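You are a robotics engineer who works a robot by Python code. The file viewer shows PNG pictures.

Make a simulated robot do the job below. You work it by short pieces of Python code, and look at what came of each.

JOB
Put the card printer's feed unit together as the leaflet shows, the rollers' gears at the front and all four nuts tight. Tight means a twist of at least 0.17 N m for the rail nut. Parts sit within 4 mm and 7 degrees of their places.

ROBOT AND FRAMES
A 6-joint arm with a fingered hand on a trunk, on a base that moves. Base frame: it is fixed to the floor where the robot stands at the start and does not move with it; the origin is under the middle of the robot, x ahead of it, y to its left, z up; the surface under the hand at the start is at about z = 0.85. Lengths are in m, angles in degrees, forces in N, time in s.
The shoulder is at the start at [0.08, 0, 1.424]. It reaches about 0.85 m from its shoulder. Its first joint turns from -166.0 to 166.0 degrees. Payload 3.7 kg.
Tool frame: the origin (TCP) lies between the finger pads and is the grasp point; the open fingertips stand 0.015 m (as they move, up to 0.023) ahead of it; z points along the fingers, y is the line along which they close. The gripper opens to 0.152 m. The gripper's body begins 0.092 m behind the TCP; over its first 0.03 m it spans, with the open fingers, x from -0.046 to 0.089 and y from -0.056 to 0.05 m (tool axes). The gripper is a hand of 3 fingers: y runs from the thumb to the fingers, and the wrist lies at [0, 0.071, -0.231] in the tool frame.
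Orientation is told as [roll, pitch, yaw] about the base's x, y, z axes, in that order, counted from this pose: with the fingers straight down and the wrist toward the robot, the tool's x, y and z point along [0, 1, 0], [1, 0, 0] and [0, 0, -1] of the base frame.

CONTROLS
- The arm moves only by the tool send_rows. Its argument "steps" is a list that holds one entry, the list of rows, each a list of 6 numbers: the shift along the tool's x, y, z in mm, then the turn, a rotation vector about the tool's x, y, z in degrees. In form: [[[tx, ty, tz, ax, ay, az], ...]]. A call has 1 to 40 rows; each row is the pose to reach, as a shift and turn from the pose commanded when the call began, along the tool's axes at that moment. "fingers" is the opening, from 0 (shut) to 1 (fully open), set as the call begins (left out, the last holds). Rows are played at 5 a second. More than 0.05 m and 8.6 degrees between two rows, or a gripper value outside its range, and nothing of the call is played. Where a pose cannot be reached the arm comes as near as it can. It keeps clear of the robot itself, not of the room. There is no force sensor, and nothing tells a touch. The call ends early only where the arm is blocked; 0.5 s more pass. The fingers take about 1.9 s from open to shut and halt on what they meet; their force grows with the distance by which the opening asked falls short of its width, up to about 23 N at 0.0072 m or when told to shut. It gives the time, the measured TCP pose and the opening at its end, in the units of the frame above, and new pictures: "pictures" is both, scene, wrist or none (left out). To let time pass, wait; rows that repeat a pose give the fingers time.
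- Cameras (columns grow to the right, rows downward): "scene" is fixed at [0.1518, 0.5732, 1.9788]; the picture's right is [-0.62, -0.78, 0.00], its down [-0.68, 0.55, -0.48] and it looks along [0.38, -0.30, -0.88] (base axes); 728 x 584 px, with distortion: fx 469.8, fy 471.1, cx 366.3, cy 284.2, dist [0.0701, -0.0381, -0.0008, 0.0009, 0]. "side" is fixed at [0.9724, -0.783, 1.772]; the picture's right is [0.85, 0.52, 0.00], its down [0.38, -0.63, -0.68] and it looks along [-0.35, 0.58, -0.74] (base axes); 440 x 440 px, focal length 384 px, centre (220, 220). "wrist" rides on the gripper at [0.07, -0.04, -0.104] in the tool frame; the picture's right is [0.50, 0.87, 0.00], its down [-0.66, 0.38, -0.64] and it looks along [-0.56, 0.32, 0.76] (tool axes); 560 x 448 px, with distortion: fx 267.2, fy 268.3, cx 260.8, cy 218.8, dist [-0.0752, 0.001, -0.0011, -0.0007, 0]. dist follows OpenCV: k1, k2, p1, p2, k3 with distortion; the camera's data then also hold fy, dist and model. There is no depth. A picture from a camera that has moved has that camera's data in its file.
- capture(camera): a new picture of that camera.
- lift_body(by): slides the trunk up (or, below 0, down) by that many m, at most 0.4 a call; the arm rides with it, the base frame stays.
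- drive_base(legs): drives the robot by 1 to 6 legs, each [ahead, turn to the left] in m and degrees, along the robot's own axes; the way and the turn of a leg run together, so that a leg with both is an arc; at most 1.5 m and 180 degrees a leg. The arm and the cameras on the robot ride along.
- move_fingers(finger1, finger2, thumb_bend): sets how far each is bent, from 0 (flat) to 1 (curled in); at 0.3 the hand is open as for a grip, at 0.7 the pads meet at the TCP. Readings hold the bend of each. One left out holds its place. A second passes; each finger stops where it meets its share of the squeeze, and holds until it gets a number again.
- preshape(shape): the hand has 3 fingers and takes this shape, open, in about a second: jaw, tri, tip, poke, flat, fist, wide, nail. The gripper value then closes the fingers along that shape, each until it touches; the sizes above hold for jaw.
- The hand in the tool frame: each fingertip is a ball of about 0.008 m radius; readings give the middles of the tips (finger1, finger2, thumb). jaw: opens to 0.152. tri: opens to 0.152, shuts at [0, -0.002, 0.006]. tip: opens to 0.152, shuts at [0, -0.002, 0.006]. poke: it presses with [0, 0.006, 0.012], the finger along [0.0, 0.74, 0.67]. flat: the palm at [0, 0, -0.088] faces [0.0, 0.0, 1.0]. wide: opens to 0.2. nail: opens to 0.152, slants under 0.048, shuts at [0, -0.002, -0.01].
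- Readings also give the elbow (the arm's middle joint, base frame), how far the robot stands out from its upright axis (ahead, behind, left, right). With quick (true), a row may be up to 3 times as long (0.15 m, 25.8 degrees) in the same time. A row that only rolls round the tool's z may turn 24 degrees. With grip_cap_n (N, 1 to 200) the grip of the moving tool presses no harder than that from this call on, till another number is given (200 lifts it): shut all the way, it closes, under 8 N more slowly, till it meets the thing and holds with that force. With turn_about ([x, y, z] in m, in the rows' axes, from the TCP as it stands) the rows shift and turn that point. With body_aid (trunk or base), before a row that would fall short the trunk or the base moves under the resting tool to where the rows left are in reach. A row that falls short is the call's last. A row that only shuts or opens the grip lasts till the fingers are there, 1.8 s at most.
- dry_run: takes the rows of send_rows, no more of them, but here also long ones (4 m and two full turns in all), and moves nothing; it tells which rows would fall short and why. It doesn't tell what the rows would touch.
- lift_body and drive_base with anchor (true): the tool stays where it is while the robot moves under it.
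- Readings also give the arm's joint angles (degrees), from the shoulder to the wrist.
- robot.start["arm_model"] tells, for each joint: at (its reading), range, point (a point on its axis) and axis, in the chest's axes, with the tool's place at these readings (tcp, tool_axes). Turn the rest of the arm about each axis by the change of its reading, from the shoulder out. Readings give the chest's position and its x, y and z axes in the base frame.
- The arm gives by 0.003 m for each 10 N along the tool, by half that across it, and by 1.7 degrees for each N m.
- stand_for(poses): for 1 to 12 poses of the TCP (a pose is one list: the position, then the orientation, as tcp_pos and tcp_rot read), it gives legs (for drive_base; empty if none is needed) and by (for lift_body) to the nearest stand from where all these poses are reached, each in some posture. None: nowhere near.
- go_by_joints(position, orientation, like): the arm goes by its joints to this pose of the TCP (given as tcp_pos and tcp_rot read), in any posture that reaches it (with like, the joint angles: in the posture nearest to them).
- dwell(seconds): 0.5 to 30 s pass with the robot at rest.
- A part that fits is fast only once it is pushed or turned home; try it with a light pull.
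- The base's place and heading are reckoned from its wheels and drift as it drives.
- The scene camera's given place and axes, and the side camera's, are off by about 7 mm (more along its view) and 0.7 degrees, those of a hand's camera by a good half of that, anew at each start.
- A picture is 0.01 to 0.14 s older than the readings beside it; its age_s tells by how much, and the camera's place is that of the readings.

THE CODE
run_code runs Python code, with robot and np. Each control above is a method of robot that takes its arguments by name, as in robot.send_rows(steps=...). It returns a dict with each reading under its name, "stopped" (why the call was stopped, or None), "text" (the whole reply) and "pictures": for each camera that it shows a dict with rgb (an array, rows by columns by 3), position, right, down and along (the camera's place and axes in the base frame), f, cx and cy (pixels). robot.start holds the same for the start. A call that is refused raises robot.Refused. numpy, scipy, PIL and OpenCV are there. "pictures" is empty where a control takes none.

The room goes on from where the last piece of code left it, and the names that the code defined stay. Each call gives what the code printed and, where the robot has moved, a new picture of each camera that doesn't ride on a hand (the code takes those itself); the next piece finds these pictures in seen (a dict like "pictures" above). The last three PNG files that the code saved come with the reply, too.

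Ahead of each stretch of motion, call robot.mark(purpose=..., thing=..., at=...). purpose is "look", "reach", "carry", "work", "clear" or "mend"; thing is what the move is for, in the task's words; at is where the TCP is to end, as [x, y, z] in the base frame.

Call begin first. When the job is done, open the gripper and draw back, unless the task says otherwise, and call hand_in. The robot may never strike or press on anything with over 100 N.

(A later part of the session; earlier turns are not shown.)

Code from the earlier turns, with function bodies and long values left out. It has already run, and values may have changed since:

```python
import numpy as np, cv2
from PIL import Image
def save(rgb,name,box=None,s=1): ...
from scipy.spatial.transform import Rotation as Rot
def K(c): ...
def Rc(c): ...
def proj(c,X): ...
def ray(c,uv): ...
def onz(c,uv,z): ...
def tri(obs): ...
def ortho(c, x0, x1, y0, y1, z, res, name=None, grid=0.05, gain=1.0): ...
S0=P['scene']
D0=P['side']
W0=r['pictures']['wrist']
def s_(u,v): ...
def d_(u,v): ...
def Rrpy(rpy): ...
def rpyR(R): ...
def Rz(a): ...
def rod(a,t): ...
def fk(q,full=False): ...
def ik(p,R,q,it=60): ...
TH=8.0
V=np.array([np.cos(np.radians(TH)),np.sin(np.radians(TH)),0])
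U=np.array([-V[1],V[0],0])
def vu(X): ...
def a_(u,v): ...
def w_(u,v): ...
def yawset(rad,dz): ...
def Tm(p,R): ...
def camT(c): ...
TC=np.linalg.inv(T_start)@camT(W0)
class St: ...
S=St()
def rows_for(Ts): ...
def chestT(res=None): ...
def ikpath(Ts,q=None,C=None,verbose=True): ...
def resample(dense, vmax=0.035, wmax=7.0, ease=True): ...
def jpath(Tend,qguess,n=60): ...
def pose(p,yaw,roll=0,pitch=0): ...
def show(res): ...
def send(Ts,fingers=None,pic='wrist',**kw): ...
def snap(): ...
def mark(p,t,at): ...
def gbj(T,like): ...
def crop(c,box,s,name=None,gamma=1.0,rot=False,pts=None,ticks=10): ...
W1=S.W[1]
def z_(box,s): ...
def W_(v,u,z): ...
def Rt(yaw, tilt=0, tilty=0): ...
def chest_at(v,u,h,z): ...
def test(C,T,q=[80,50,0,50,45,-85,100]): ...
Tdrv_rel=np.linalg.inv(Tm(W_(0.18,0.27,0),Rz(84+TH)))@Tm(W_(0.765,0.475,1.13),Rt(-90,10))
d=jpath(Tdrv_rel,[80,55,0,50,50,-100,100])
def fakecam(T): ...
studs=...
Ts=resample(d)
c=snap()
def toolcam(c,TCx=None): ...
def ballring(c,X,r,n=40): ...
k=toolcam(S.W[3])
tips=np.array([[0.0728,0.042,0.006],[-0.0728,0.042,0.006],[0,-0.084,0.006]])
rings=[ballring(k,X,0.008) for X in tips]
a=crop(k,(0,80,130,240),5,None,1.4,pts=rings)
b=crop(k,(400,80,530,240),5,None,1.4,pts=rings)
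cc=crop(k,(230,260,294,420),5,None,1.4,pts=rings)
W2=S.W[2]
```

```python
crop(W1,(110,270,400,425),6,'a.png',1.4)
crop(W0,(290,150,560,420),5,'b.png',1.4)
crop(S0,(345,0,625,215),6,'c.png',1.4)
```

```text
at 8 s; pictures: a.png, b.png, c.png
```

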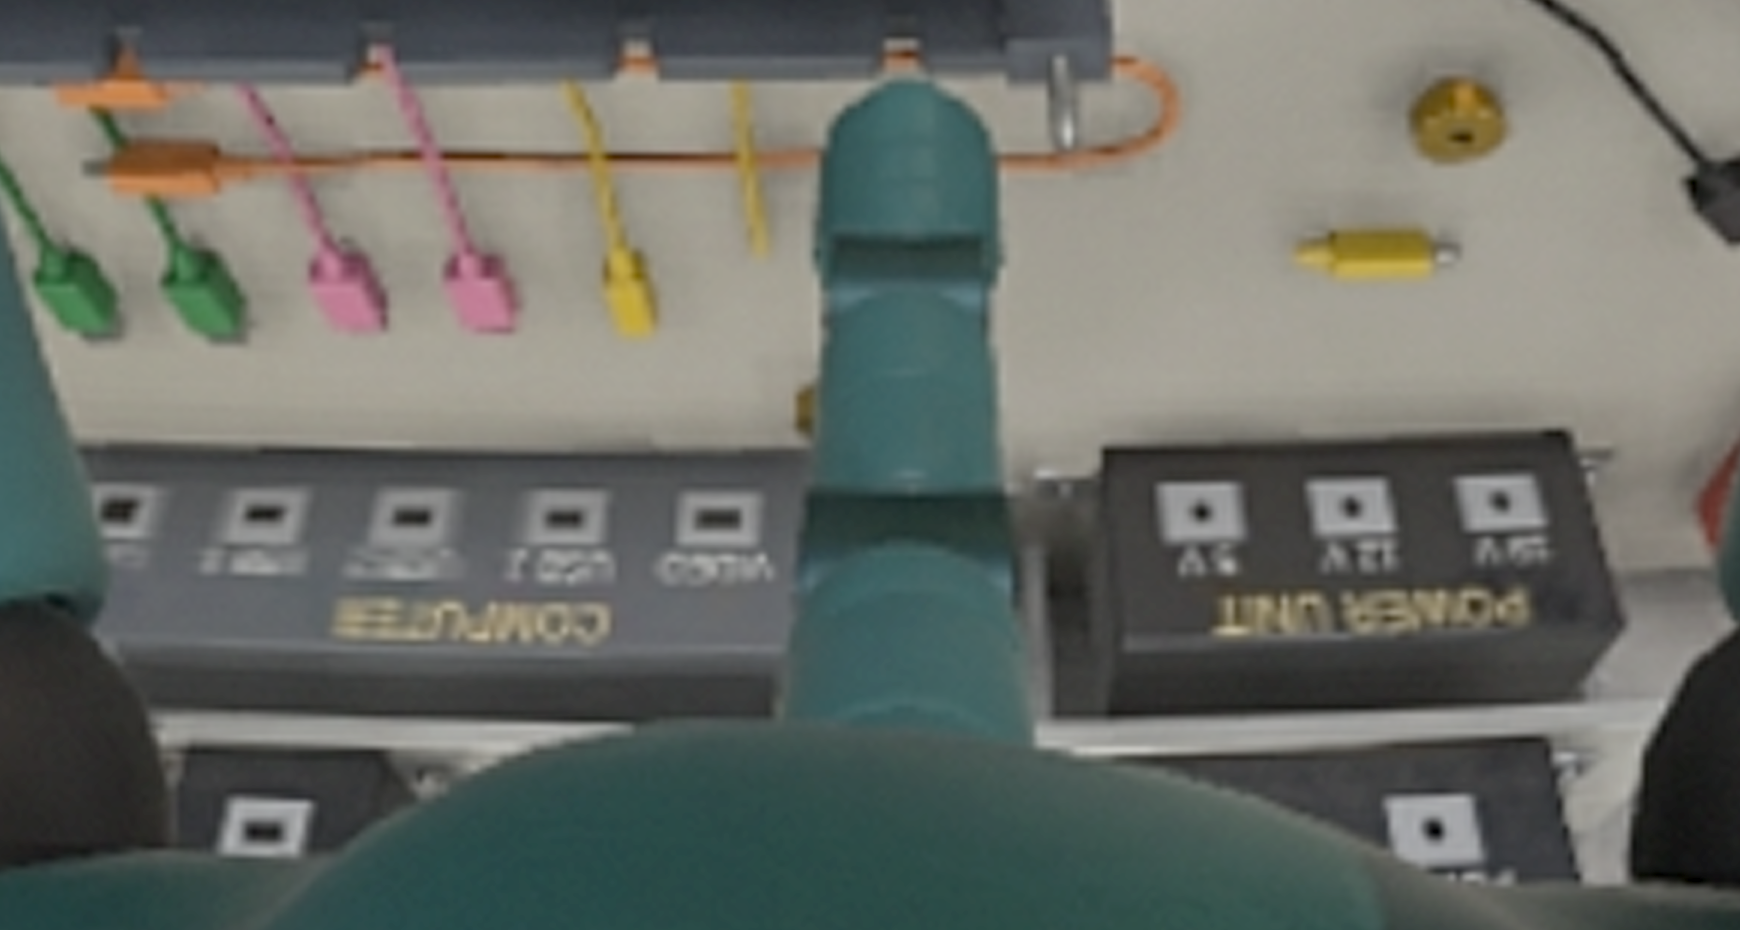

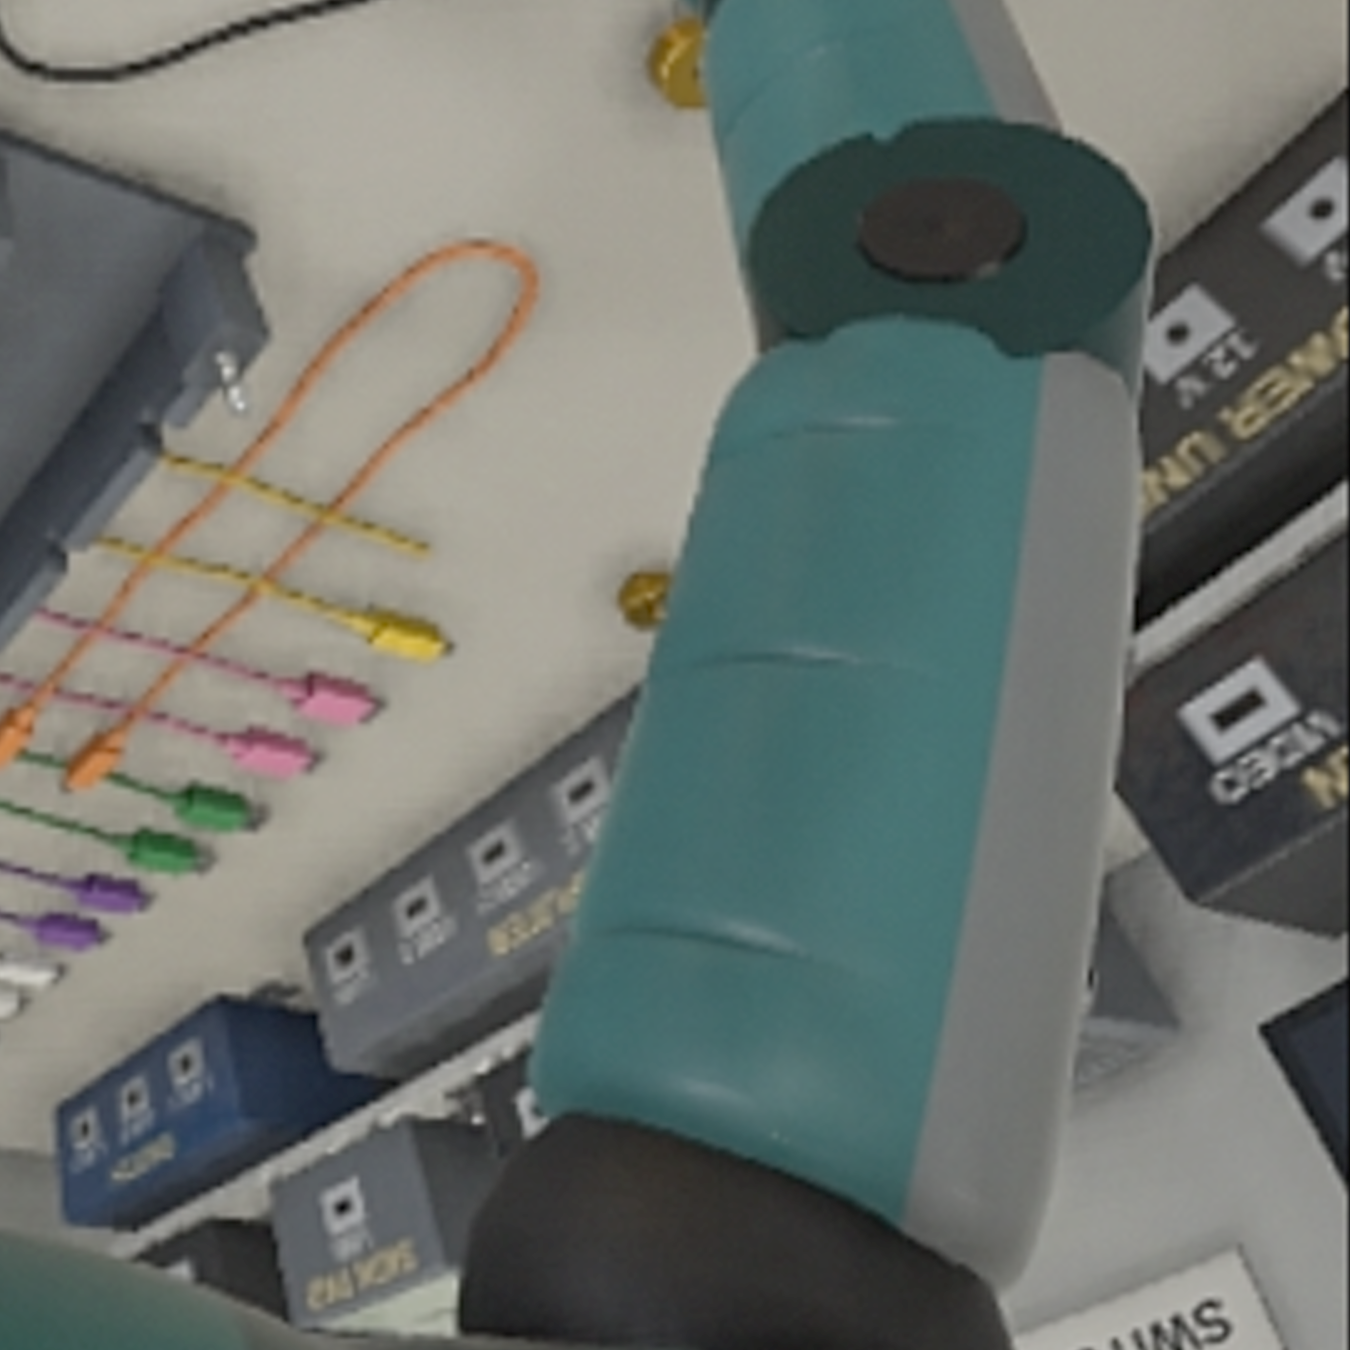

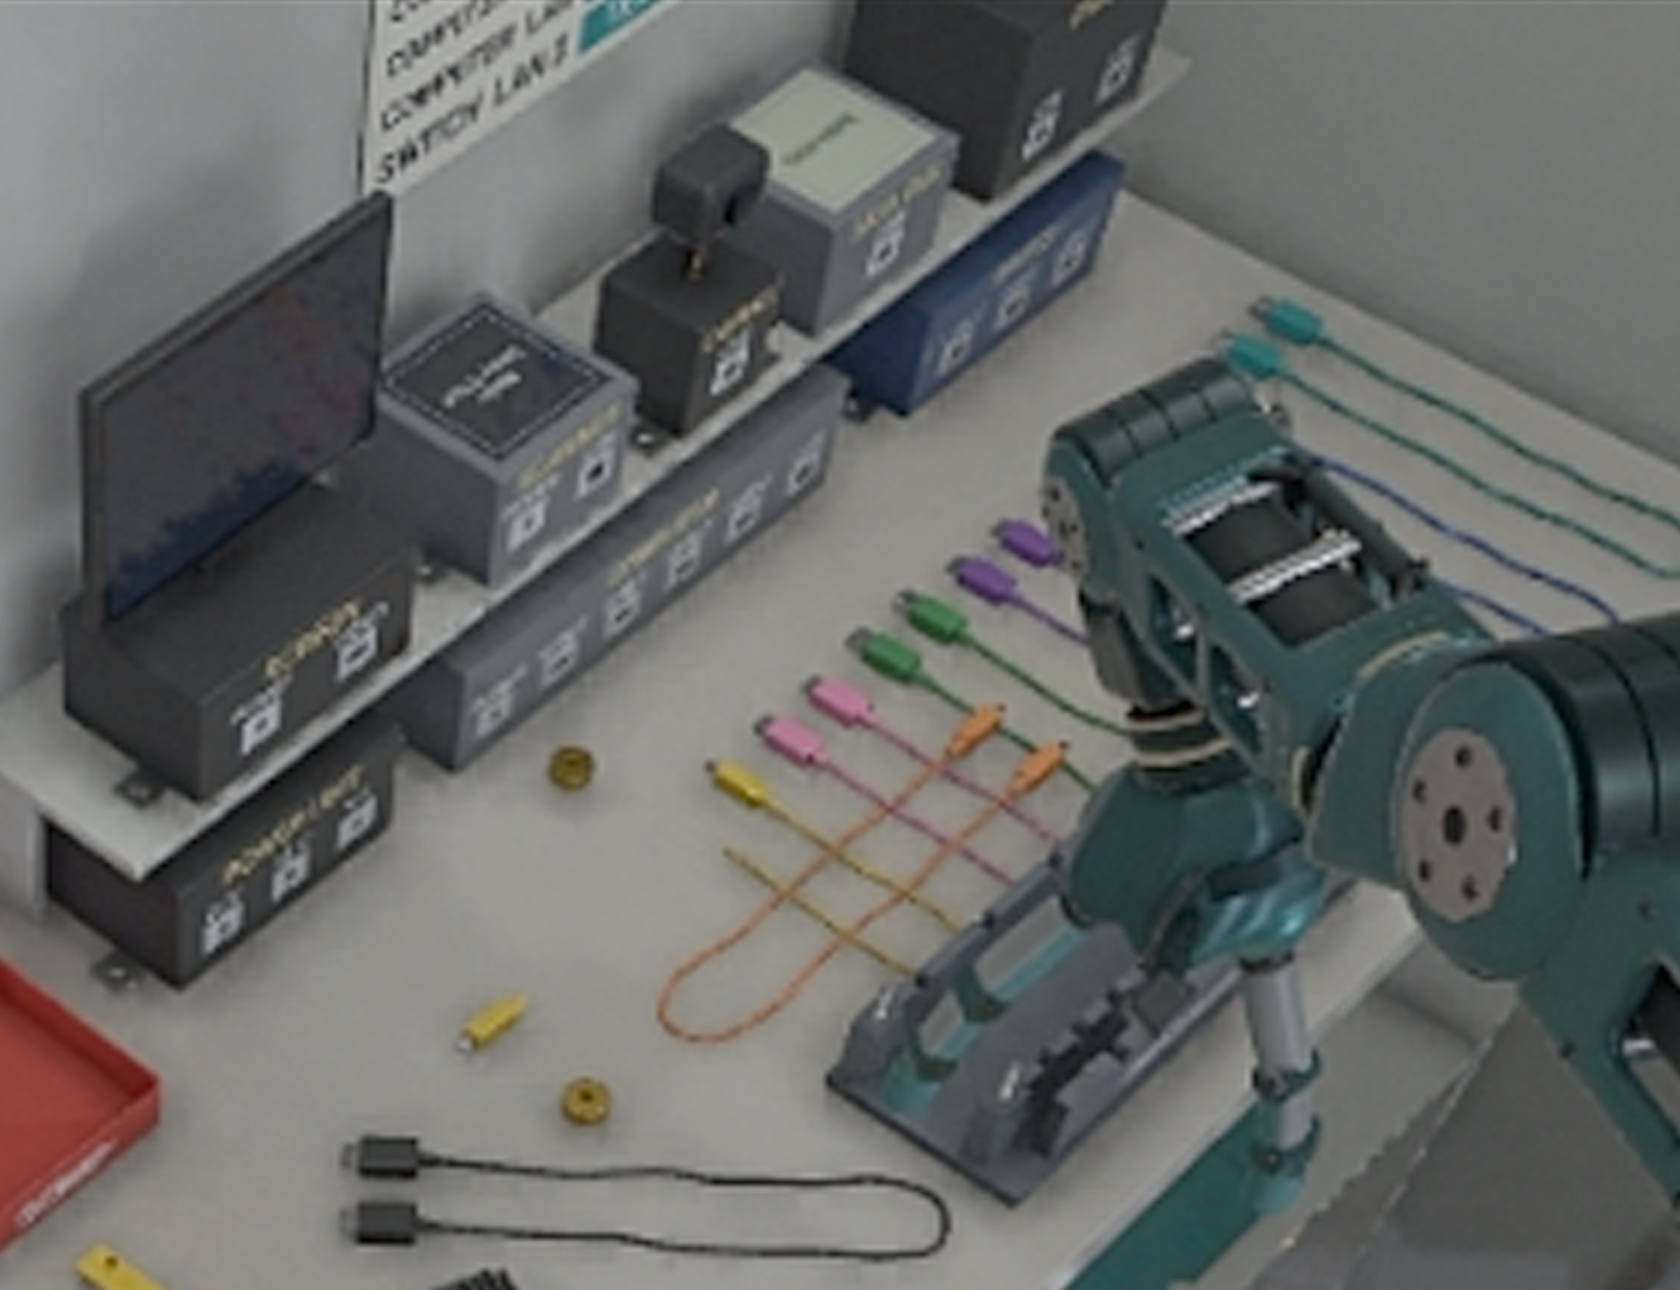

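```python
W3=S.W[3]; S1=seen['scene']; D1=seen['side']
a=crop(W3,(0,0,70,130),8,None,1.6); b=crop(W3,(230,150,340,280),8,None,1.4)
Image.fromarray(np.hstack([a,b])).save('a.png')
crop(S1,(475,105,585,210),12,'b.png',1.6)
a=crop(S1,(495,440,605,550),6,None,1.3); b=crop(D1,(75,205,185,315),6,None,1.3)
Image.fromarray(np.hstack([a,b])).save('c.png')
```

```text
at 8 s; pictures: a.png, b.png, c.png
```

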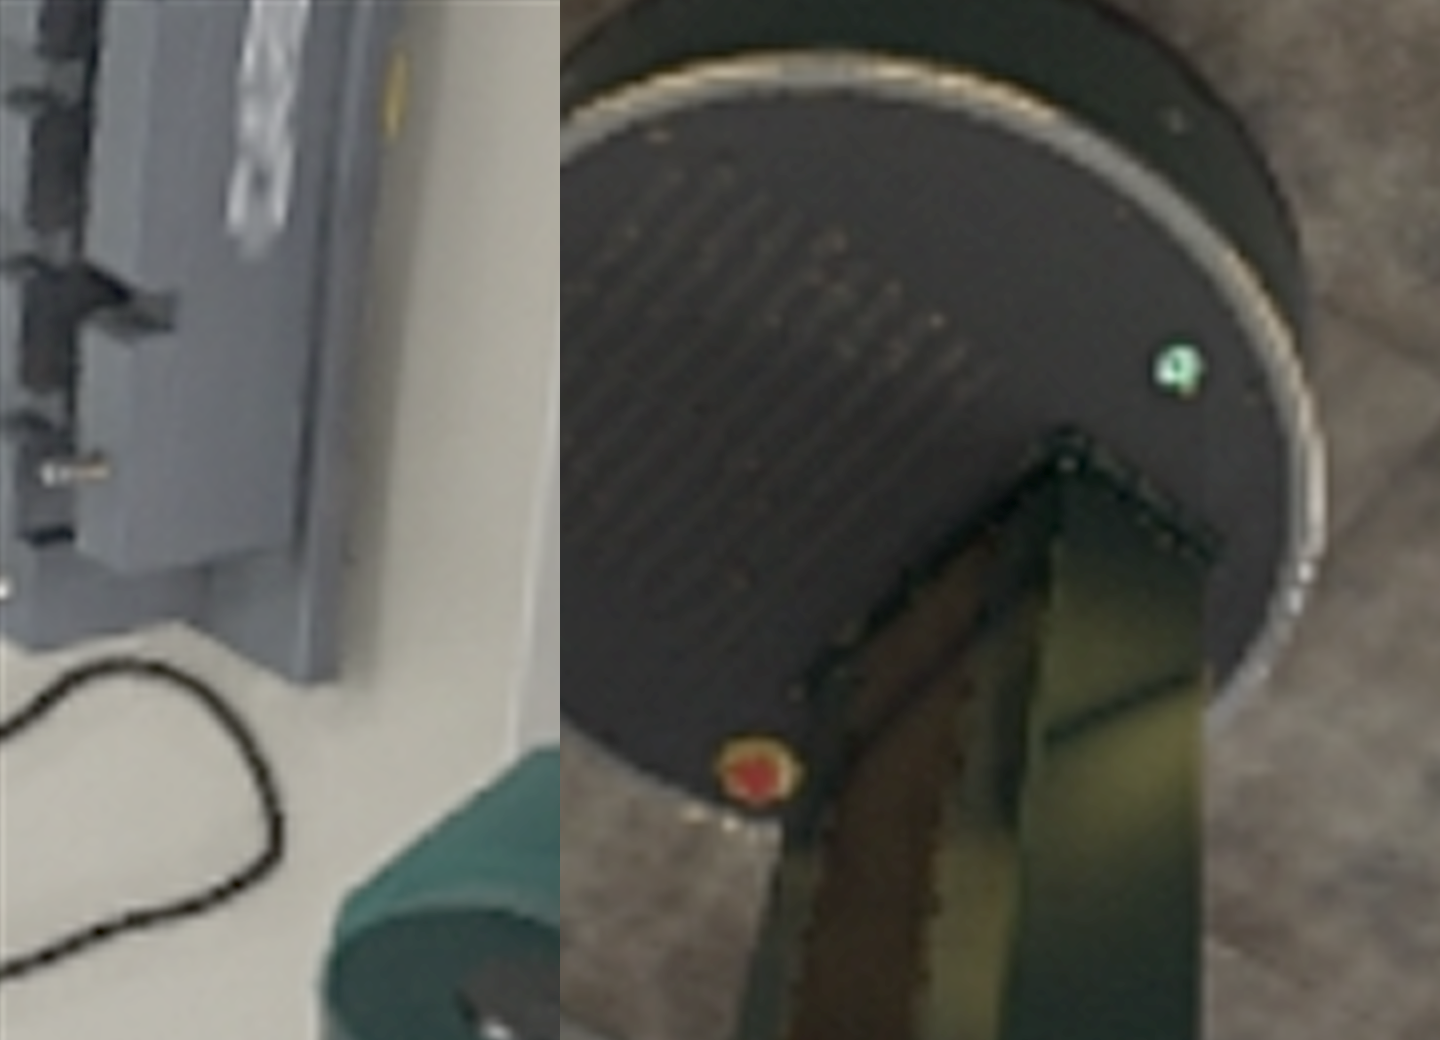

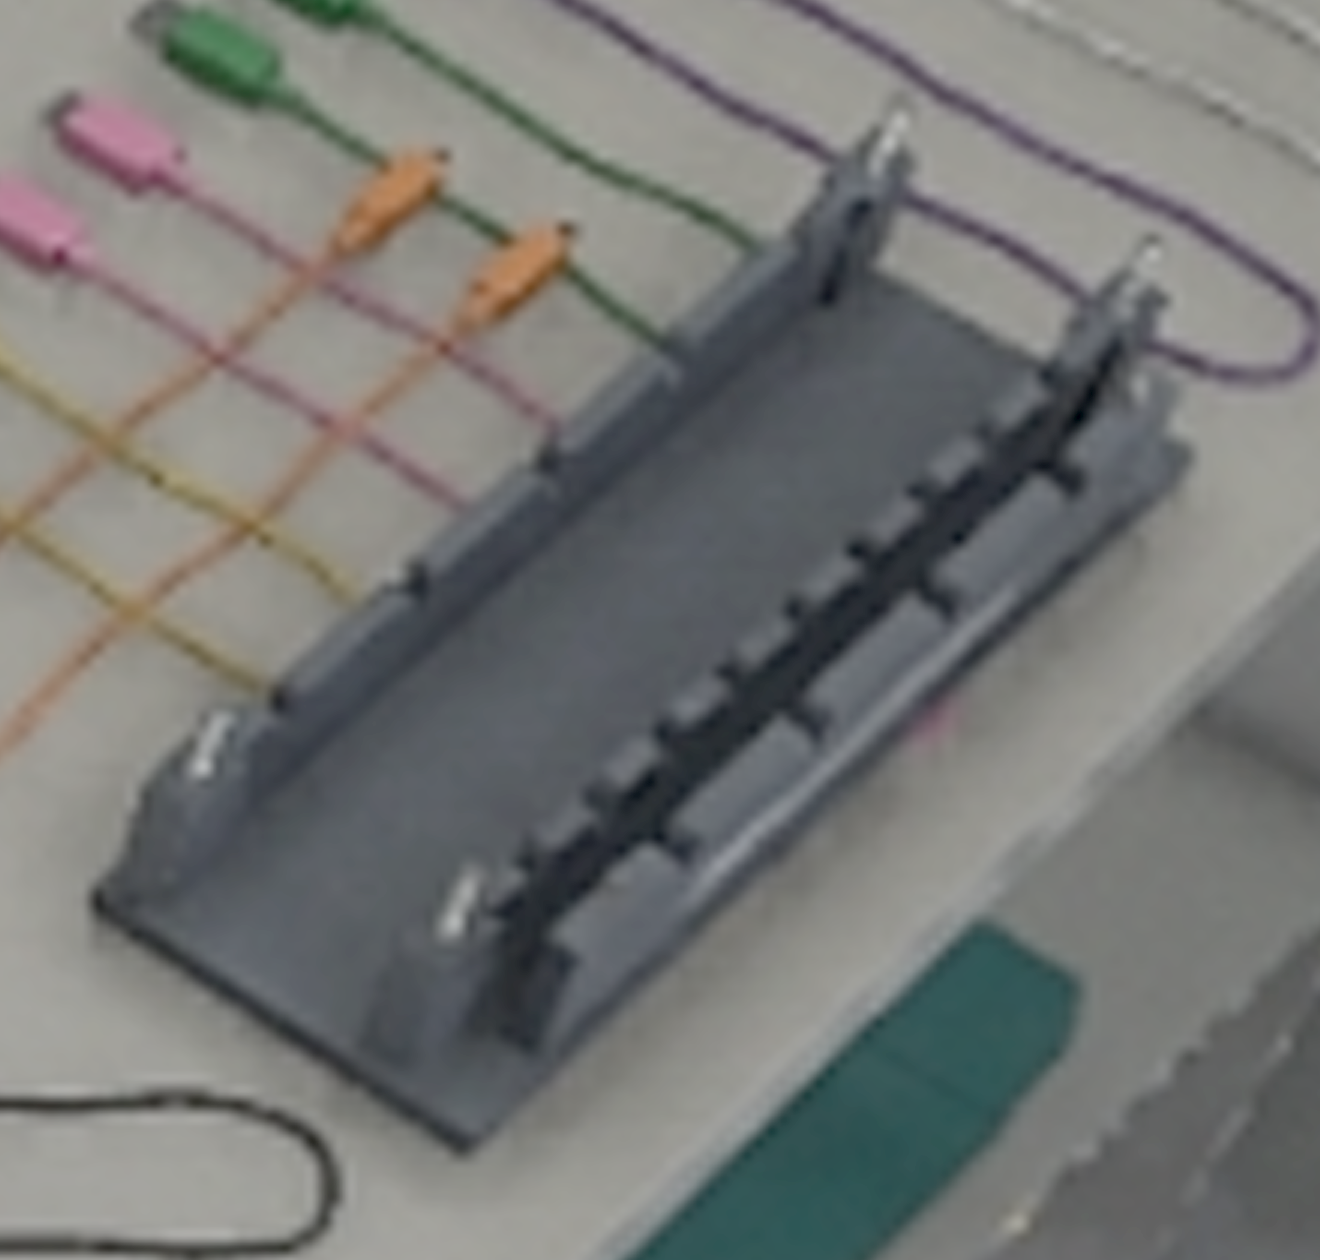

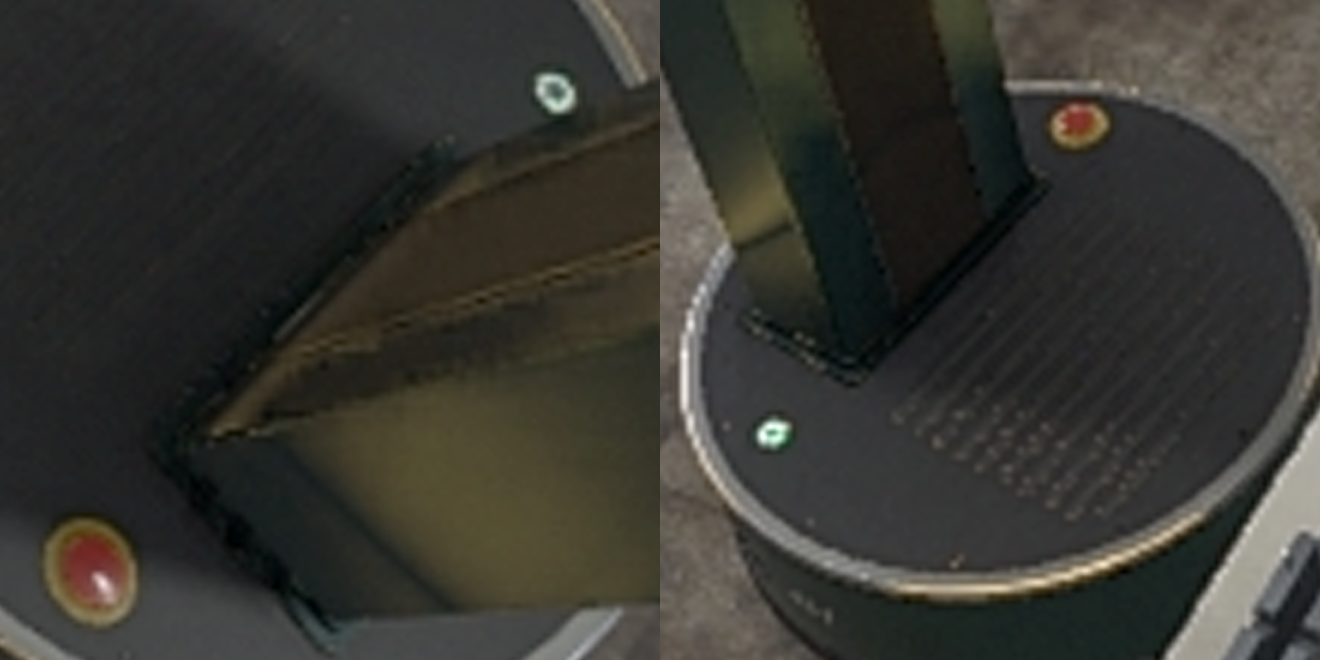

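```python
from scipy.optimize import least_squares
OB=[]
def add(view,box,s,d,sig=0.4):
    for n,(u,v) in d.items(): OB.append((view,n,np.array([box[0]+u/s,box[1]+v/s]),sig))
add(2,(290,0),6,dict(studFL=(740,372),pin=(405,383),nutC=(1369,331),p12=(1365,812),p19=(1559,718),cPOW=(795,1077),cVID=(634,1151),postFL=(737,181),oT2=(521,267),ytip=(1192,580),yend=(555,915),sPOW=(1585,1105)))
add(2,(150,130),7,dict(studFR=(284,600),studBR=(574,658),usb1=(1549,512),usb2=(1391,582),usb3=(1248,648),lan=(1119,705),l1=(820,838),l2=(720,885),l3=(628,921),sign=(1071,1021),cam=(1413,902),plateFR=(88,325)))
add(1,(110,270),6,dict(nutC=(1462,136),p5=(1201,511),p12=(1351,506),p19=(1499,501),cVID=(718,518),usb1=(564,518),usb2=(411,516),usb3=(264,514),lan=(119,511),cam=(264,830),sPOW=(1434,828),ytip=(1297,257),yend=(761,254)))
add(1,(190,180),11,dict(studFL=(1105,785),studBL=(1075,1245),pin=(733,525),plateFL=(1203,103),postFL=(1197,555),oT2=(930,493),postBL=(1158,1140)))
add(0,(290,150),5,dict(p12=(1177,333),p19=(1322,208),usb1=(585,791),usb2=(496,852),usb3=(417,907),lan=(345,955),l1=(187,1061),l2=(133,1097),l3=(83,1130),sign=(342,1206),yend=(428,550),sVID=(1240,712)))
for n,p in dict(studFL=(738,452),studBL=(1107,572),pin=(541,497),plateFL=(603,135),oT2=(608,402),postBL=(1148,466),studFR=(252,1215),plateFR=(165,1020)).items(): OB.append((0,n,np.array(w_(*p)),0.6))
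add(3,(0,0),8,dict(pin=(50,472),plateFL=(303,682),oT2=(77,546)),0.6)
add(3,(230-70,150),8,dict(led=(1178,367),estop=(760,772)))
add('S',(345,0),6,dict(p19=(221,933),p12=(290,876),p5=(356,820),sPOW=(260,731),sVID=(357,657),sign=(885,252),cam=(731,371),nutC=(586,1097),nutD=(572,764),yend=(725,851),ytip=(525,998),lan=(802,474),l1=(957,352),l3=(1070,259)),0.5)
add('S',(475,105),12,dict(studFL=(472,880),studBL=(222,722),studFR=(1150,250),studBR=(900,112),plateFL=(465,1135),plateFR=(1192,455)),0.6)
add('S',(495,440),6,dict(led=(556,92),estop=(90,571)))
add('D',(75-110,205),6,dict(led=(773,432),estop=(1079,125)))
add('D',(115,280),9,dict(studFR=(148,1023),studBR=(428,1165),studBL=(937,180),studFL=(706,80),plateFR=(57,1112),pin=(577,153)),0.5)
for n,a,b in [('nutA',(740,929),(711,128)),('nutB',(880,845),(644,196)),('cov1',(570,503),(1003,361)),('cov2',(857,720),(697,267)),('r1a',(333,565),(1136,277)),('r1b',(706,850),(757,174)),('r2a',(451,773),(951,172))]:
    OB.append(('S',n,np.array(s_(*a)),0.4)); OB.append(('D',n,np.array(d_(*b)),0.5))
for n,b in dict(nutC=(745,585),nutD=(916,951),yend=(735,906),ytip=(838,675)).items(): OB.append(('D',n,np.array(d_(*b)),0.4))
def dT(x): return Tm(x[:3],Rot.from_rotvec(x[3:6]).as_matrix())
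def withT(c,C):
    k=dict(c); k.update(position=C[:3,3],right=C[:3,0],down=C[:3,1],along=C[:3,2]); return k
names=sorted({o[1] for o in OB if sum(p[1]==o[1] for p in OB)>1}); OBu=[o for o in OB if o[1] in names]
base={0:S.W[0],1:S.W[1],2:S.W[2],3:S.W[3],'S':S0,'D':D0}
X0=np.array([tri([(base[o[0]],o[2]) for o in OBu if o[1]==n])[0] for n in names])
def cams(x):
    cs={}
    for i in range(4):
        T=S.W[i]['T'].copy(); T[:3,3]=0.5*(T[:3,3]+S.W[i]['cmd'][:3,3])
        cs[i]=withT(S.W[i],T@dT(x[18+6*i:24+6*i])@TC@dT(x[:6]))
    cs['S']=withT(S0,camT(S0)@dT(x[6:12])); cs['D']=withT(D0,camT(D0)@dT(x[12:18])); return cs
pri=np.r_[[0.003]*3,[0.006]*3,([0.007]*3+[0.012]*3)*2,([0.0006]*3+[0.0008]*3)*4]
def resf(x,raw=False):
    cs=cams(x); X=x[42:].reshape(-1,3)
    r=[(proj(cs[o[0]],X[names.index(o[1])])-o[2])/(1 if raw else o[3]) for o in OBu]
    if raw: return r
    return np.r_[np.ravel(r),x[:42]/pri]
sol=least_squares(resf,np.r_[np.zeros(42),X0.ravel()],loss='soft_l1',f_scale=1.5,x_scale=0.001)
x=sol.x; cov=np.linalg.inv(sol.jac.T@sol.jac); sd=np.sqrt(np.diag(cov))
np.set_printoptions(suppress=True,linewidth=160)
print('handeye',np.round(x[:3]*1e3,2),np.round(np.degrees(x[3:6]),2),'sd',np.round(sd[:3]*1e3,2),np.round(np.degrees(sd[3:6]),2))
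for i in range(1,7): print(np.round(x[6*i:6*i+3]*1e3,2),np.round(np.degrees(x[6*i+3:6*i+6]),2))
rr=np.array(resf(x,True)); print('rms',rr.std(),[(o[0],o[1],np.round(e,1)) for o,e in zip(OBu,rr) if np.abs(e).max()>0.9])
LM={n:x[42:].reshape(-1,3)[i] for i,n in enumerate(names)}
for n in names: print(n,vu(LM[n]))
CS=cams(x); TCc=TC@dT(x[:6]); print(TCc)
```

```text
handeye [ 1.08  0.26 -1.01] [-0.5  -0.35 -0.13] sd [0.81 1.29 1.19] [0.1  0.12 0.1 ]
[-1.41 -2.71  1.92] [ 0.48 -0.38  0.39]
[-3.42 -3.08 -4.84] [0.29 0.39 0.17]
[-0.21 -0.03 -0.39] [-0.01 -0.02 -0.01]
[-0.13 -0.06  0.63] [ 0.01  0.   -0.03]
[ 0.36  0.12 -0.16] [-0.    0.01  0.04]
[ 0.04 -0.   -0.04] [-0.    0.    0.01]
rms 0.21858225132252915 [(0, 'studFL', array([ 0.1, -0.9]))]
cVID [ 0.9479 -0.5466  0.8745]
cam [ 0.9548 -0.6867  0.9729]
cov1 [ 0.8479 -0.0822  0.8655]
cov2 [ 0.6242 -0.0807  0.8654]
estop [-0.0528  0.2036  0.25  ]
l1 [ 0.935  -0.9061  0.8768]
l2 [ 0.9328 -0.9621  0.878 ]
l3 [ 0.9333 -1.0216  0.8767]
lan [ 0.9375 -0.7615  0.8772]
led [-0.1062 -0.179   0.2512]
nutA [0.5846 0.064  0.8657]
nutB [ 0.563  -0.0271  0.8653]
nutC [ 0.7411 -0.3228  0.8644]
nutD [ 0.896  -0.5028  0.8644]
oT2 [ 0.5563 -0.4452  0.9025]
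p12 [ 0.9471 -0.3262  0.8768]
p19 [ 0.9492 -0.2739  0.8763]
p5 [ 0.9467 -0.3785  0.8768]
pin [ 0.5498 -0.4628  0.9129]
plateFL [ 0.5435 -0.416   0.8609]
plateFR [ 0.5371 -0.7337  0.862 ]
postBL [ 0.6565 -0.421   0.9027]
postFL [ 0.5502 -0.4222  0.9186]
r1a [0.9213 0.0422 0.8589]
r1b [0.6327 0.0366 0.8583]
r2a [0.7699 0.097  0.8589]
sPOW [ 0.9628 -0.3152  0.973 ]
sVID [ 0.9601 -0.3864  0.9748]
sign [ 0.9522 -0.8224  0.9737]
studBL [ 0.6493 -0.4323  0.9215]
studBR [ 0.6428 -0.722   0.9218]
studFL [ 0.5741 -0.4305  0.9226]
studFR [ 0.5674 -0.7198  0.9227]
usb1 [ 0.9457 -0.601   0.8753]
usb2 [ 0.9431 -0.6555  0.8755]
usb3 [ 0.9402 -0.7087  0.8766]
yend [ 0.7994 -0.5145  0.8574]
ytip [ 0.8107 -0.3572  0.8572]
[[ 0.49802347 -0.65765437 -0.5652109   0.07058367]
 [ 0.86714094  0.38239709  0.31912233 -0.03918406]
 [ 0.00626281 -0.64904792  0.76072175 -0.1047069 ]
 [ 0.          0.          0.          1.        ]]
at 8 s; pictures: none, as the robot has not moved
```

```python
Sc=CS['S'];Dc=CS['D']; Sc['rgb']=S1['rgb']; Dc['rgb']=D1['rgb']
for n,p,z in [('wall1',(268,705),0),('wall2',(385,851),0),('legL',(292,688),0),('legM',(775,175),0),('corner',(92,655),0.853),('edge',(758,0),0.853)]:
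    print(n,vu(onz(Sc,a_(*p),z)))
for uv in [(250,389),(600,384),(900,379),(1000,377)]: print(vu(onz(CS[1],(uv[0]/2.5-0.3,uv[1]/2.5-0.3),0.853)))
za=z_((155,335),13); zb=z_((280,90),14)
for a,b in [((995,215),(783,635)),((735,445),(830,510)),((462,678),(860,415)),((175,925),(893,318))]:
    X,e=tri([(Sc,za(*a)),(Dc,zb(*b))]);print('idler',vu(X),e)
zc=z_((180,360),9)
for n,a,b in [('purple',(900,205),(240,580)),('red',(793,325),(285,497)),('white',(670,440),(320,425)),('blue',(553,558),(350,362)),('black',(428,678),(385,303)),('green',(298,803),(413,242)),('black',(165,935),(440,182))]:
    X,e=tri([(Sc,zc(*a)),(Dc,zb(*b))]);print(n,vu(X),e)
def ortho_vu(c,v0,v1,u0,u1,z,res,name=None,grid=0.01,gain=1.0,O=None):
    vs=np.arange(v1,v0,-res); us=np.arange(u1,u0,-res)
    vv,uu=np.meshgrid(vs,us,indexing='ij')
    X=vv[...,None]*V+uu[...,None]*U+np.array([0,0,z])
    uv=proj(c,X).astype(np.float32)
    im=cv2.remap(c['rgb'],uv[...,0],uv[...,1],cv2.INTER_CUBIC)
    if gain!=1: im=np.clip(255*(im/255.)**(1/gain),0,255).astype(np.uint8)
    if grid:
        for gx in np.arange(np.ceil(v0/grid)*grid,v1,grid):
            r=int(round((v1-gx)/res)); cv2.putText(im,'%.0f'%(gx*1000),(2,r+4),0,0.4,(255,255,0),1)
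            for gy in np.arange(np.ceil(u0/grid)*grid,u1,grid):
                cv2.drawMarker(im,(int(round((u1-gy)/res)),r),(0,255,255),0,5,1)
        for gy in np.arange(np.ceil(u0/grid)*grid,u1,grid):
            cv2.putText(im,'%.0f'%(gy*1000),(int(round((u1-gy)/res))-14,12),0,0.4,(255,255,0),1)
    if name: Image.fromarray(im).save(name)
    return im
ortho_vu(Sc,0.48,0.95,0.38,0.82,0.885,0.0004,'a.png',0.02,1.3)
```

```text
wall1 [0.5489 0.7588 0.    ]
wall2 [0.3359 0.7621 0.    ]
legL [0.5411 0.7269 0.    ]
legM [ 0.5206 -0.1971  0.    ]
corner [0.5278 0.7309 0.853 ]
edge [0.5115 0.0046 0.853 ]
[ 0.4927 -0.6265  0.853 ]
[ 0.5005 -0.4777  0.853 ]
[ 0.5043 -0.3541  0.853 ]
[ 0.505  -0.3118  0.853 ]
idler [0.7767 0.4682 0.8815] [array([0., 0.]), array([ 0., -0.])]
idler [0.7759 0.5299 0.8852] [array([-0.5, -0.3]), array([-0.4,  0.1])]
idler [0.7758 0.5898 0.883 ] [array([0.2, 0.1]), array([ 0.1, -0. ])]
idler [0.7756 0.6506 0.8822] [array([0.6, 0.3]), array([ 0.4, -0.1])]
purple [0.6276 0.4385 0.8796] [array([1. , 0.5]), array([ 0.6, -0.1])]
red [0.6265 0.48   0.8816] [array([-0.2, -0.1]), array([-0.1,  0. ])]
white [0.6266 0.5209 0.8822] [array([-0.1, -0.1]), array([-0.1,  0. ])]
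blue [0.6259 0.5602 0.881 ] [array([-0.2, -0.1]), array([-0.1,  0. ])]
black [0.6268 0.6001 0.8791] [array([-0.3, -0.1]), array([-0.2,  0. ])]
green [0.6264 0.6402 0.8785] [array([-0.1, -0. ]), array([-0.,  0.])]
black [0.6256 0.6807 0.8777] [array([0., 0.]), array([ 0., -0.])]
at 8 s; pictures: a.png
```

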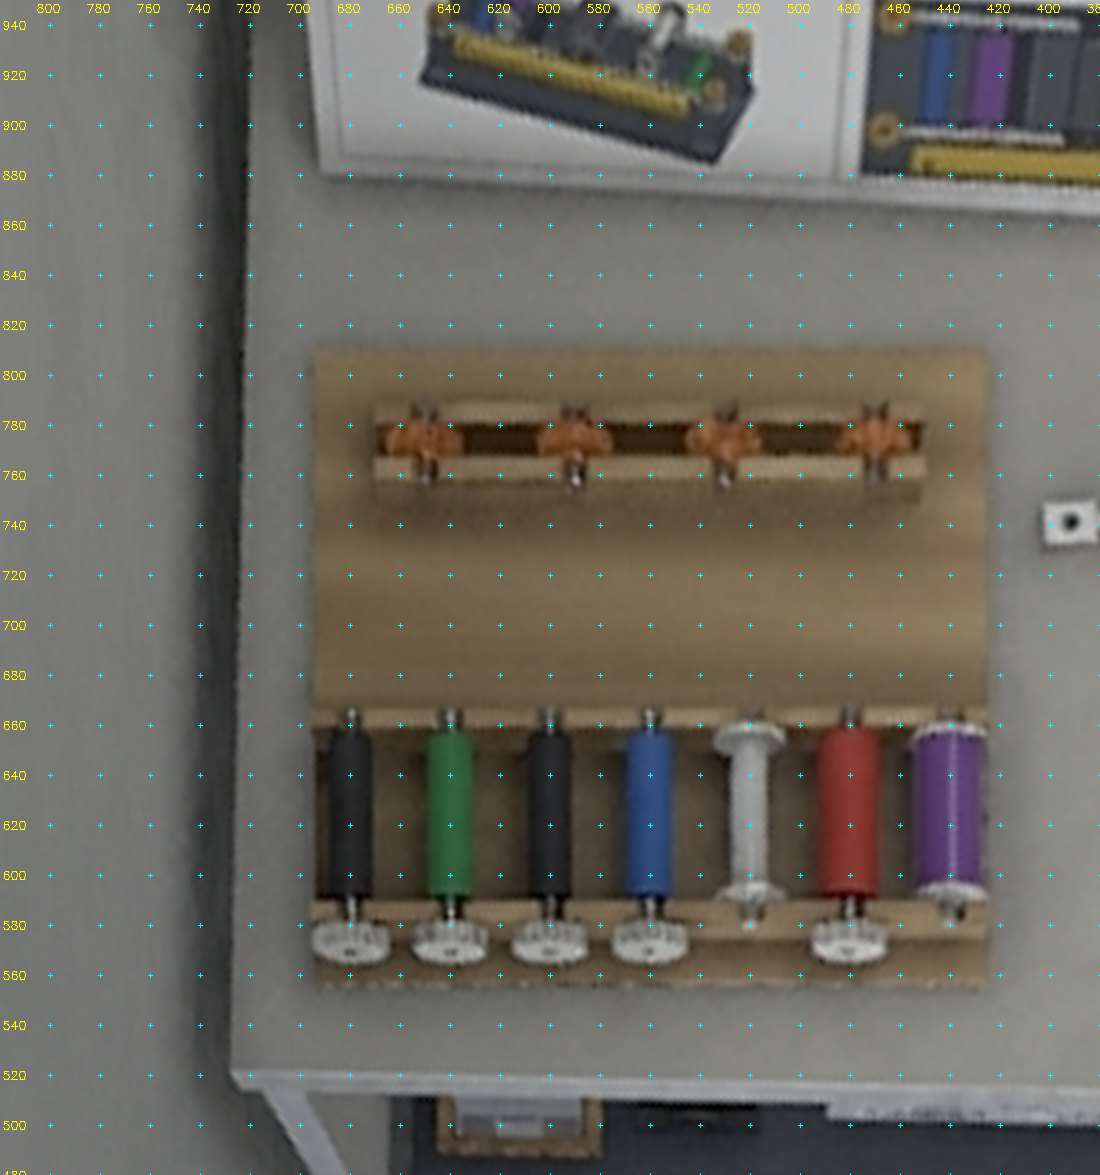

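```python
def baseT(res): 
    x,y,h=res['robot x, y, heading']; return Tm([x,y,0],Rz(h))
S.ep=0
def drive(legs):
    B0=baseT(S.last); res=robot.drive_base(legs=[[float(a),float(b)] for a,b in legs]); S.last=res; S.ep+=1
    S.cmd=baseT(res)@np.linalg.inv(B0)@S.cmd; show(res); print(res['stands out'])
    if res['stopped']: print(res['text'])
    return res
def lift(by):
    res=robot.lift_body(by=float(by)); S.last=res; S.cmd=S.cmd.copy(); S.cmd[2,3]+=by; show(res)
mark('reach','idler gear',W_(0.776,0.469,0.98))
res=drive([[0.260,92],[0.137,0]])
c=snap(); save(c['rgb'],'a.png',None,2)
```

```text
{'stopped': None, 'time_s': 13.8, 'tcp_pos': [0.7155, 0.5771, 1.1304], 'tcp_rot': [0.1, 10.0, -83.0], 'opening': 0.1518, 'bend': [0.3, 0.3, 0.3], 'joint angles': [82.4, 62.1, 0.0, 46.9, 51.2, -101.0, 105.5], 'robot x, y, heading': [0.1568, 0.3048, 90.8], 'chest position': [0.1601, 0.3041, 1.4218]}
[0.359, 0.268, 0.304, 0.654]
pic 4 tcp(cam) [0.7162 0.5775 1.1299] [  0.08   9.93 -82.95] cmd [0.7111 0.5752 1.13  ] [  0.   10.  -83.2]
at 14 s; pictures: scene, side, a.png
```

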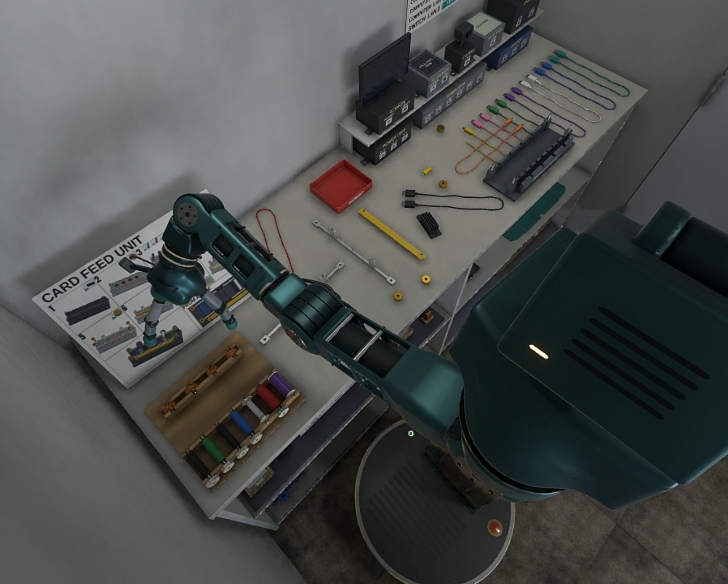

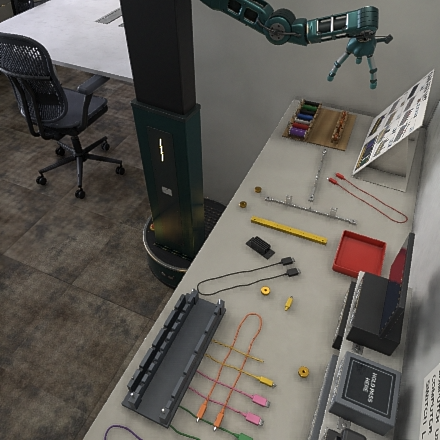

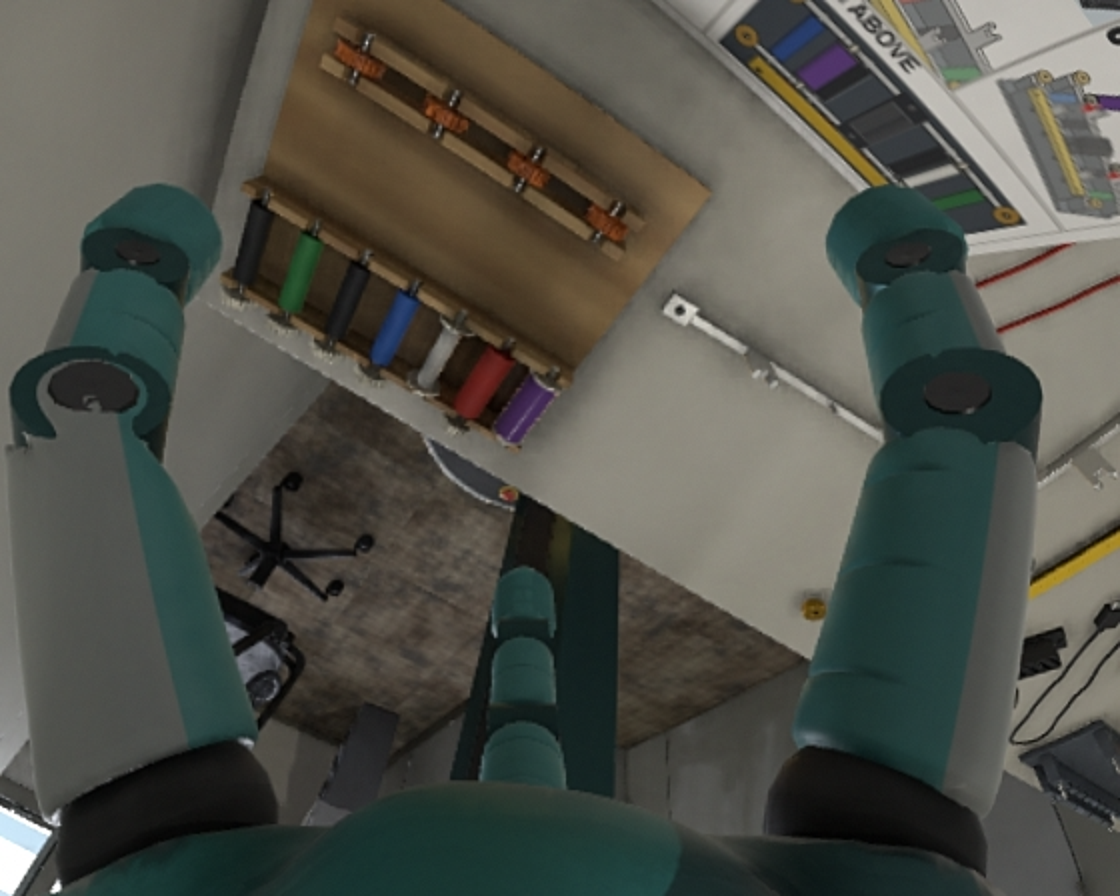

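```python
def repB(res=None):
    res=res or S.last; a=res['chest axes'][0]; p=res['chest position']
    return Tm([p[0],p[1],0],Rz(np.degrees(np.arctan2(a[1],a[0]))))
S.rel=Tdrv_rel.copy(); S.Bep={0:np.eye(4),1:repB()}; S.B=S.Bep[1]; S.reps={0:[np.eye(4)],1:[repB()]}; S.zc=1.4215
def Brep(ep=None):
    L=S.reps[S.ep if ep is None else ep]; return Tm(np.mean([T[:3,3] for T in L],0),Rot.from_matrix([T[:3,:3] for T in L]).mean().as_matrix())
def cur(): return S.B@S.rel
def rows_for(Ts):
    inv=np.linalg.inv(cur()); out=[]
    for T in Ts:
        D=inv@T; out.append([float(x) for x in np.r_[D[:3,3]*1000,np.degrees(Rot.from_matrix(D[:3,:3]).as_rotvec())]])
    return out
def chestT(res=None): return S.B@Tm([0,0,S.zc],np.eye(3))
def ypr(T): 
    r=rpyR(T[:3,:3]); r[2]-=TH; return np.round(r,2)
def show(res):
    print('t',res['time_s'],'stop',res['stopped'],'open',res['opening'],'bend',res['bend'],'q',res['joint angles'],'trunk',res['trunk travel left (down, up)'])
def upd(res):
    S.last=res; S.reps[S.ep].append(repB(res)); show(res)
    if res['stopped']: print(res['text'])
def snap():
    c=dict(robot.capture(camera='wrist')['pictures']['wrist']); c['tips']=np.array(S.last['fingertips']); c['ep']=S.ep; c['relcmd']=S.rel.copy(); c['q']=np.array(S.last['joint angles'])
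    c['Trep']=camT(c)@np.linalg.inv(TC); c['relcam']=np.linalg.inv(Brep())@c['Trep']
    p,R=fk(c['q']); c['relfk']=Tm(p+[0,0,S.zc],R)
    c['reltcp']=np.linalg.inv(Brep())@Tm(S.last['tcp_pos'],Rrpy(S.last['tcp_rot']))
    S.W.append(c)
    f=lambda T:(np.round((T[:3,3]-S.rel[:3,3])*1e3,1).tolist(),np.round(np.degrees(Rot.from_matrix(T[:3,:3]@S.rel[:3,:3].T).as_rotvec()),2).tolist())
    print('pic',len(S.W)-1,'cmd',vu(cur()[:3,3]),ypr(cur()),'| cam',*f(c['relcam']),'fk',*f(c['relfk']),'tcp',f(c['reltcp'])[0])
    return c
def send(Ts,fingers=None,pic=True,**kw):
    a=dict(steps=[rows_for(Ts)],**kw)
    if fingers is not None: a['fingers']=float(fingers)
    res=robot.send_rows(**a); S.rel=np.linalg.inv(S.B)@Ts[-1]; upd(res)
    if pic: return snap()
def drive(legs):
    B0=Brep(); res=robot.drive_base(legs=[[float(a),float(b)] for a,b in legs]); S.ep+=1; S.reps[S.ep]=[]; upd(res)
    S.B=S.B@np.linalg.inv(B0)@Brep(); S.Bep[S.ep]=S.B
    print('base',vu(S.B[:3,3]),round(np.degrees(np.arctan2(S.B[1,0],S.B[0,0]))-TH,2),res['robot x, y, heading'])
def lift(by):
    res=robot.lift_body(by=float(by)); S.rel=S.rel.copy(); S.rel[2,3]+=by; S.zc+=by; upd(res)
def mark(p,t,at):
    a=(Brep()@np.linalg.inv(S.B)@np.r_[at,1])[:3]; robot.mark(purpose=p,thing=t,at=[round(float(x),4) for x in a])
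S.W.pop(); snap()
mark('reach','idler gear',W_(0.776,0.462,0.90))
lift(-0.145)
c=snap(); save(c['rgb'],'a.png',None,2.5)
print(S.last['chest position'])
```

```text
pic 4 cmd [0.79   0.4716 1.13  ] [  0.    10.   -91.19] | cam [0.6, 0.4, -0.1] [-0.09, 0.06, 0.23] fk [0.1, -0.0, 0.2] [-0.14, 0.05, 0.22] tcp [0.1, 1.2, 0.4]
t 16.1 stop None open 0.1518 bend [0.3, 0.3, 0.3] q [82.4, 62.2, 0.0, 46.9, 51.3, -101.1, 105.6] trunk [-0.637, 0.203]
pic 5 cmd [0.79   0.4716 0.985 ] [  0.    10.   -91.19] | cam [0.9, -0.2, 0.6] [-0.11, -0.04, 0.15] fk [0.4, 0.1, 1.3] [-0.09, -0.01, 0.26] tcp [1.4, 0.1, 0.4]
[0.1585, 0.3047, 1.2776]
at 16 s; pictures: scene, side, a.png
```

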